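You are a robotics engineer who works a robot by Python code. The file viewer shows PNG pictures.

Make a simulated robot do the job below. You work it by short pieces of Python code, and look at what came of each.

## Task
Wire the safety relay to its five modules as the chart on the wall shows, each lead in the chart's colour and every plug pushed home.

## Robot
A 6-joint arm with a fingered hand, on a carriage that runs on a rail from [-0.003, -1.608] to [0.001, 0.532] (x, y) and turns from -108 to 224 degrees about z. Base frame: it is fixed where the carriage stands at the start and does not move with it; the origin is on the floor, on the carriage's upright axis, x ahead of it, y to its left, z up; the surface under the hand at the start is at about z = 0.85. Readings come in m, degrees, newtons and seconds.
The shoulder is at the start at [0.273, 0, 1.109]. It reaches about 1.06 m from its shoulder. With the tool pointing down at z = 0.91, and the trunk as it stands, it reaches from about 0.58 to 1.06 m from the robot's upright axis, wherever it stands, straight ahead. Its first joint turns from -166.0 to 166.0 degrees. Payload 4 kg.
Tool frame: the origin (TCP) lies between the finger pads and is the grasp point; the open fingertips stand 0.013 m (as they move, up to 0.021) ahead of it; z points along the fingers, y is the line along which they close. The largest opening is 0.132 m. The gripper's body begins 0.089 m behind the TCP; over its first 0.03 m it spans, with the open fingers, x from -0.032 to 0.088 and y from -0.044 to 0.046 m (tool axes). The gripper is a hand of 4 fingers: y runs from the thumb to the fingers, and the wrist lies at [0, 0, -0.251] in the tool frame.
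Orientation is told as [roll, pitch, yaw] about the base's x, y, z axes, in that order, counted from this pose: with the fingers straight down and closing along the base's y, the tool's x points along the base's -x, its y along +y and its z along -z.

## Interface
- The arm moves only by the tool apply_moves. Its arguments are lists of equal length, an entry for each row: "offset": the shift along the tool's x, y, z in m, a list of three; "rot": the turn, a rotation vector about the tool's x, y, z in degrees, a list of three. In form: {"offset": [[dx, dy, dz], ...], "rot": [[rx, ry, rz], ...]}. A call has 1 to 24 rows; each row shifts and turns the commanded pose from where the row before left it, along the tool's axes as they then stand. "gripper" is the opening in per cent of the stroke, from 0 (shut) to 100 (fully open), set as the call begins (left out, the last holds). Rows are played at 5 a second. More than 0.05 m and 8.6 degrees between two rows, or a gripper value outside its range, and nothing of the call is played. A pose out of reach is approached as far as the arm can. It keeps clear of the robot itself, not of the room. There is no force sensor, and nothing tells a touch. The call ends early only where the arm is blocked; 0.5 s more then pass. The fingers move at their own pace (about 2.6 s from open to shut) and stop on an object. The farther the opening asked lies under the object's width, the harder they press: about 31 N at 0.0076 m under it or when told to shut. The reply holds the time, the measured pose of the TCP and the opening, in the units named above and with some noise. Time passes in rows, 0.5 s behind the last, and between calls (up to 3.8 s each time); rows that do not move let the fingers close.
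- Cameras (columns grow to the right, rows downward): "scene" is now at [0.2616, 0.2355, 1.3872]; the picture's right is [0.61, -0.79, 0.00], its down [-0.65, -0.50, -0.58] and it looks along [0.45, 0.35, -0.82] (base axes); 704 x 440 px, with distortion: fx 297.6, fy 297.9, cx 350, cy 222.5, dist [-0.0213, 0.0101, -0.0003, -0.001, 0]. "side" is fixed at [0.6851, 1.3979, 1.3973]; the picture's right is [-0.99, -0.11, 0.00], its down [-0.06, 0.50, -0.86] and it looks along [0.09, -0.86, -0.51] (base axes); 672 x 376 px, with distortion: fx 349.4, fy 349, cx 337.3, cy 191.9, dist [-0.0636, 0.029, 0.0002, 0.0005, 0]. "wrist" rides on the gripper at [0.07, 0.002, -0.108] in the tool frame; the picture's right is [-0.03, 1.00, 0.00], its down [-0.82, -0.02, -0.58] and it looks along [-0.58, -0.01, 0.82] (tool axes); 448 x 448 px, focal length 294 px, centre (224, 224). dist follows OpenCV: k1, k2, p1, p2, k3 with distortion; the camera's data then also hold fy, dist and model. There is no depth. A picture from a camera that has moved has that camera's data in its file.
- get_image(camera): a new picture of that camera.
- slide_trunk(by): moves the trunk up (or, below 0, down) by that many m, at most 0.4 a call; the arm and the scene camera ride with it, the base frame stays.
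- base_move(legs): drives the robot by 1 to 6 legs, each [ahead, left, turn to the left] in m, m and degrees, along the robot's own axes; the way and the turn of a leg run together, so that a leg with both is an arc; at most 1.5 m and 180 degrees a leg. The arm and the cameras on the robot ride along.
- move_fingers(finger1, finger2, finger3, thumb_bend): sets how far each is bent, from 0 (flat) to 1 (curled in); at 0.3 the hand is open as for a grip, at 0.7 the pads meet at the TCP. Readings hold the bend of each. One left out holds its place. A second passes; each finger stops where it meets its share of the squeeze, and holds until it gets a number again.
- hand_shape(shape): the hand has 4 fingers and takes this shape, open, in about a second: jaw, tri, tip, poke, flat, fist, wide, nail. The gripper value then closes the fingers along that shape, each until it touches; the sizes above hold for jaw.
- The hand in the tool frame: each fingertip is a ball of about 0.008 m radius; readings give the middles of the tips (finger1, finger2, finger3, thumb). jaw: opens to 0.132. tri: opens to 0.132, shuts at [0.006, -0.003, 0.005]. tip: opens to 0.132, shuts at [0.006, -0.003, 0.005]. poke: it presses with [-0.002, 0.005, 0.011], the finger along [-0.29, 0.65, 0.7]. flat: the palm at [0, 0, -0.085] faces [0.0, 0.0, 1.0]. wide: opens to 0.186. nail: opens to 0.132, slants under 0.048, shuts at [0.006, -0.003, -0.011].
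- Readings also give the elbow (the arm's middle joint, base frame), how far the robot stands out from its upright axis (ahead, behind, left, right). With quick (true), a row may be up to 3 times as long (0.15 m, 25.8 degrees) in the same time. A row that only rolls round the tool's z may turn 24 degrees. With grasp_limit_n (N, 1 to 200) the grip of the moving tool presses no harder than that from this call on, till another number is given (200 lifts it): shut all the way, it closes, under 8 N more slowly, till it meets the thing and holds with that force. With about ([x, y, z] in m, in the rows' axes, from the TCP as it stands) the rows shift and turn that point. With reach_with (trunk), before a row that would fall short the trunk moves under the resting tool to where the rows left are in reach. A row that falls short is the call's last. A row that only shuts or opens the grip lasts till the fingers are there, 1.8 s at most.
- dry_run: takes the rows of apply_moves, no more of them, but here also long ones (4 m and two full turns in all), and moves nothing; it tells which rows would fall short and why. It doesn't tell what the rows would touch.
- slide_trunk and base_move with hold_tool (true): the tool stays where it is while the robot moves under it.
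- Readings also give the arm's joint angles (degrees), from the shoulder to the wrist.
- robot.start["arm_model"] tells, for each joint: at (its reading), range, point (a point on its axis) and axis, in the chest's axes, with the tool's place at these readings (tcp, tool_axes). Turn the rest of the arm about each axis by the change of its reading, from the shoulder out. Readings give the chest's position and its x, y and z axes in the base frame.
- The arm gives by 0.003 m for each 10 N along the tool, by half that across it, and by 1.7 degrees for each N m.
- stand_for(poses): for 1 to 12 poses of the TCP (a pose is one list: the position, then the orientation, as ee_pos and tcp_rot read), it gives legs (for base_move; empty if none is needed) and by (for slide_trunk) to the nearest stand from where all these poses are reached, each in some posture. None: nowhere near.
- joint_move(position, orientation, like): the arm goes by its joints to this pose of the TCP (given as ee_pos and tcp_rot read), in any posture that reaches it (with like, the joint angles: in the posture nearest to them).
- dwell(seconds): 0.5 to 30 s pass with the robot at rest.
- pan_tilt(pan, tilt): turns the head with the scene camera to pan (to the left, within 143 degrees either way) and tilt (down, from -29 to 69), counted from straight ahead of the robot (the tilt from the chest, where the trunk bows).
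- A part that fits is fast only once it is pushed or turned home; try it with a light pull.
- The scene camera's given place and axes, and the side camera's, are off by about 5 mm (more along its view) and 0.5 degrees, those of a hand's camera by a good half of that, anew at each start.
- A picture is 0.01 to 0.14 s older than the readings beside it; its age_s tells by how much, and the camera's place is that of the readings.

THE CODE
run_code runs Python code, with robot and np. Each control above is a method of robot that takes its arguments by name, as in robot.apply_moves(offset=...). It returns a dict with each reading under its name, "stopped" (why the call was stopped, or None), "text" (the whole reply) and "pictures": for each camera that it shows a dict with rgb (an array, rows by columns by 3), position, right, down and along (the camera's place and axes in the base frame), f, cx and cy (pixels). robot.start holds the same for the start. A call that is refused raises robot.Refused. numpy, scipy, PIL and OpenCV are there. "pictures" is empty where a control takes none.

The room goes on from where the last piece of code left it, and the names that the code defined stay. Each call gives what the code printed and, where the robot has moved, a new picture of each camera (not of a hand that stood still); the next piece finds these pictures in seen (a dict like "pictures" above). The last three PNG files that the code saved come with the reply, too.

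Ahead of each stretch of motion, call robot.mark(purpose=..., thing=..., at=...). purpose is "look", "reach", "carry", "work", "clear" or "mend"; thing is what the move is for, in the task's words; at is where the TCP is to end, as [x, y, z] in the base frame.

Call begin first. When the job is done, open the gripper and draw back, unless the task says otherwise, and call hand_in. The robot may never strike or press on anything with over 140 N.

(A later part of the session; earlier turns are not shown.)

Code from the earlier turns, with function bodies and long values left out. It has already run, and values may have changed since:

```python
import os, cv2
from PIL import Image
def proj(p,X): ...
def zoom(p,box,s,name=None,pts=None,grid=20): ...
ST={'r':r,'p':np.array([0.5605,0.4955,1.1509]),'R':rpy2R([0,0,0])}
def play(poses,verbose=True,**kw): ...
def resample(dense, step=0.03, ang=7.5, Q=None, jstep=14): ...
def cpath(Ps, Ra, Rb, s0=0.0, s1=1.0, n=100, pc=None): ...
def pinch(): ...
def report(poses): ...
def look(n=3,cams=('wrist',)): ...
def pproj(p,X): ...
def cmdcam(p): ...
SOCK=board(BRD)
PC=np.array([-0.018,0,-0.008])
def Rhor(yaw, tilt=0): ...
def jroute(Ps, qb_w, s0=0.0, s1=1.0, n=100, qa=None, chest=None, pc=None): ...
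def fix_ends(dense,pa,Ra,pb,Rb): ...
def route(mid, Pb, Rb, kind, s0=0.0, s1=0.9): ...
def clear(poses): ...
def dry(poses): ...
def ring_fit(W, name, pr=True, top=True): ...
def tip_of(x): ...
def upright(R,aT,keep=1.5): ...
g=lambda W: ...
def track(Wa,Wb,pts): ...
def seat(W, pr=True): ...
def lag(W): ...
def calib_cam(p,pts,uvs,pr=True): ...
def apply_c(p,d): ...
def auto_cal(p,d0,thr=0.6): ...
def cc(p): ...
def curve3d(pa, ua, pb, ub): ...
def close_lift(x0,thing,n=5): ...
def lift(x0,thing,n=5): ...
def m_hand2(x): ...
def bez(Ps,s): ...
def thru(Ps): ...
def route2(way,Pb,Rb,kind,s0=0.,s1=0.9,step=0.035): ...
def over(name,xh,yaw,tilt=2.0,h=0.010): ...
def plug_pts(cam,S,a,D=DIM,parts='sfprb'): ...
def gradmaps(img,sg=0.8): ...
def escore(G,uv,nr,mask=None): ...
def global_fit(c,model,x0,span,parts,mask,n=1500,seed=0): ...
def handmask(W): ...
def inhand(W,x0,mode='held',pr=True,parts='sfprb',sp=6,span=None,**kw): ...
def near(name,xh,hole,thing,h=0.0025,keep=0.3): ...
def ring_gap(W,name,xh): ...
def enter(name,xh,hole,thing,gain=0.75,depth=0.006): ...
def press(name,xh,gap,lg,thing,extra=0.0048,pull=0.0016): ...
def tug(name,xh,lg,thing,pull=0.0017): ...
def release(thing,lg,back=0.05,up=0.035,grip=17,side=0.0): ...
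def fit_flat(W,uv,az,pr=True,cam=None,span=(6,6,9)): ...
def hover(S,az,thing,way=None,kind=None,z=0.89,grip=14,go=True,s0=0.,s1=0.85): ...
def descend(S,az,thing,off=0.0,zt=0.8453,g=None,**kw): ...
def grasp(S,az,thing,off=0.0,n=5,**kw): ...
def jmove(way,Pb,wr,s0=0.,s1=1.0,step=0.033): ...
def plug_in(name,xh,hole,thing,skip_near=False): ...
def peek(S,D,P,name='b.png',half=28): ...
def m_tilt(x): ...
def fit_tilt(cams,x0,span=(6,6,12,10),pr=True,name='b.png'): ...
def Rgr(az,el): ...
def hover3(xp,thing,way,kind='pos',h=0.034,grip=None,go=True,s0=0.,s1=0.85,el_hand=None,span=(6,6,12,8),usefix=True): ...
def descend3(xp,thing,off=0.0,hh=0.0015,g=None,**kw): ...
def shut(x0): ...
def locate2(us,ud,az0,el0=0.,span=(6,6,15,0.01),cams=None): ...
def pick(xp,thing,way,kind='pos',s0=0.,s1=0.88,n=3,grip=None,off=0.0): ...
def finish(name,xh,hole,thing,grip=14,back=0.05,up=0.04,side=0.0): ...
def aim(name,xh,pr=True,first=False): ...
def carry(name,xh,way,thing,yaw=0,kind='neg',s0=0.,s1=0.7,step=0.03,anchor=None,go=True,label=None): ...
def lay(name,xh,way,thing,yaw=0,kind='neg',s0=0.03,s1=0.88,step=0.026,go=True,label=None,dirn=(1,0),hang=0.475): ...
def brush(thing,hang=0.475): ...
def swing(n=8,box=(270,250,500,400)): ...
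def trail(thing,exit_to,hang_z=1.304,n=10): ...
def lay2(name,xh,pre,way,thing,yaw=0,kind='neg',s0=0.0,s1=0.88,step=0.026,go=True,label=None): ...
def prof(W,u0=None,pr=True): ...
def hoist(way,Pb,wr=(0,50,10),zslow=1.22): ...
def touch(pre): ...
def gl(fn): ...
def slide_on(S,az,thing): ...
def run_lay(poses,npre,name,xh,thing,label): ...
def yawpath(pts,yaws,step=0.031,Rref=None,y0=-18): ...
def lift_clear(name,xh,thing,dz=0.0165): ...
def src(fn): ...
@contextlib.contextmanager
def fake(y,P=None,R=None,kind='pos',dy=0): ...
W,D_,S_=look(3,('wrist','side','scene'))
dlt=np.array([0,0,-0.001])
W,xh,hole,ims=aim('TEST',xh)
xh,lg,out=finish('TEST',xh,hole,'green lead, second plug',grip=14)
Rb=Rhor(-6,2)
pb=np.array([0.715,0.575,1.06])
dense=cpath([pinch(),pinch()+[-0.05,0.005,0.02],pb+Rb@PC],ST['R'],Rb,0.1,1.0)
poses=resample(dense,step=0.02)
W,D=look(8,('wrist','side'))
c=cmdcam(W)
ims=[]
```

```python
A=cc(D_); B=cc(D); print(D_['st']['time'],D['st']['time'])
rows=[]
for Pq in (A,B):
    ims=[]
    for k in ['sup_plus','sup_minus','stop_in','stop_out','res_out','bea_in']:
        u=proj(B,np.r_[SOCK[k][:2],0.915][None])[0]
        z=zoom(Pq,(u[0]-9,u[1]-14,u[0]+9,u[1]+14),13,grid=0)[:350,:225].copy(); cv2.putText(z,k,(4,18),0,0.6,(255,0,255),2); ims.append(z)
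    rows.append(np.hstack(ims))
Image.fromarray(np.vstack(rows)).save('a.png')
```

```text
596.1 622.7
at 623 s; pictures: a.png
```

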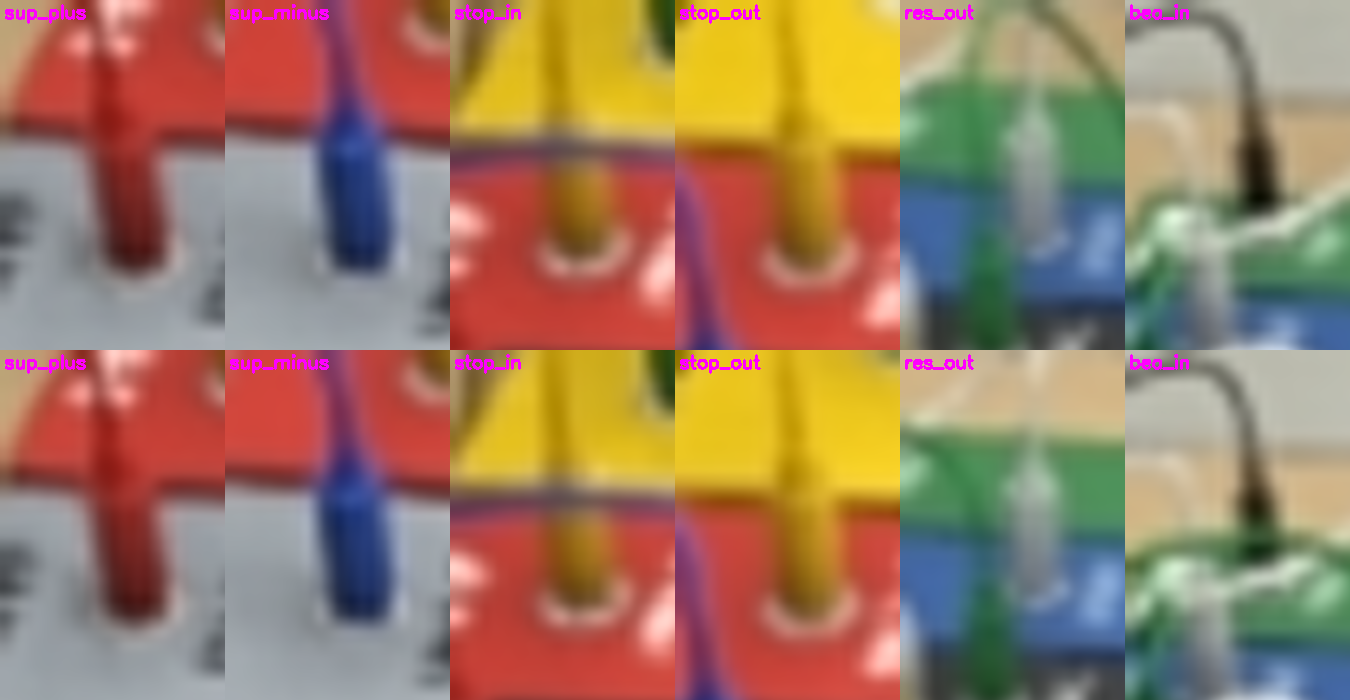

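Request:
hand_in()

```text
Handed in.
```

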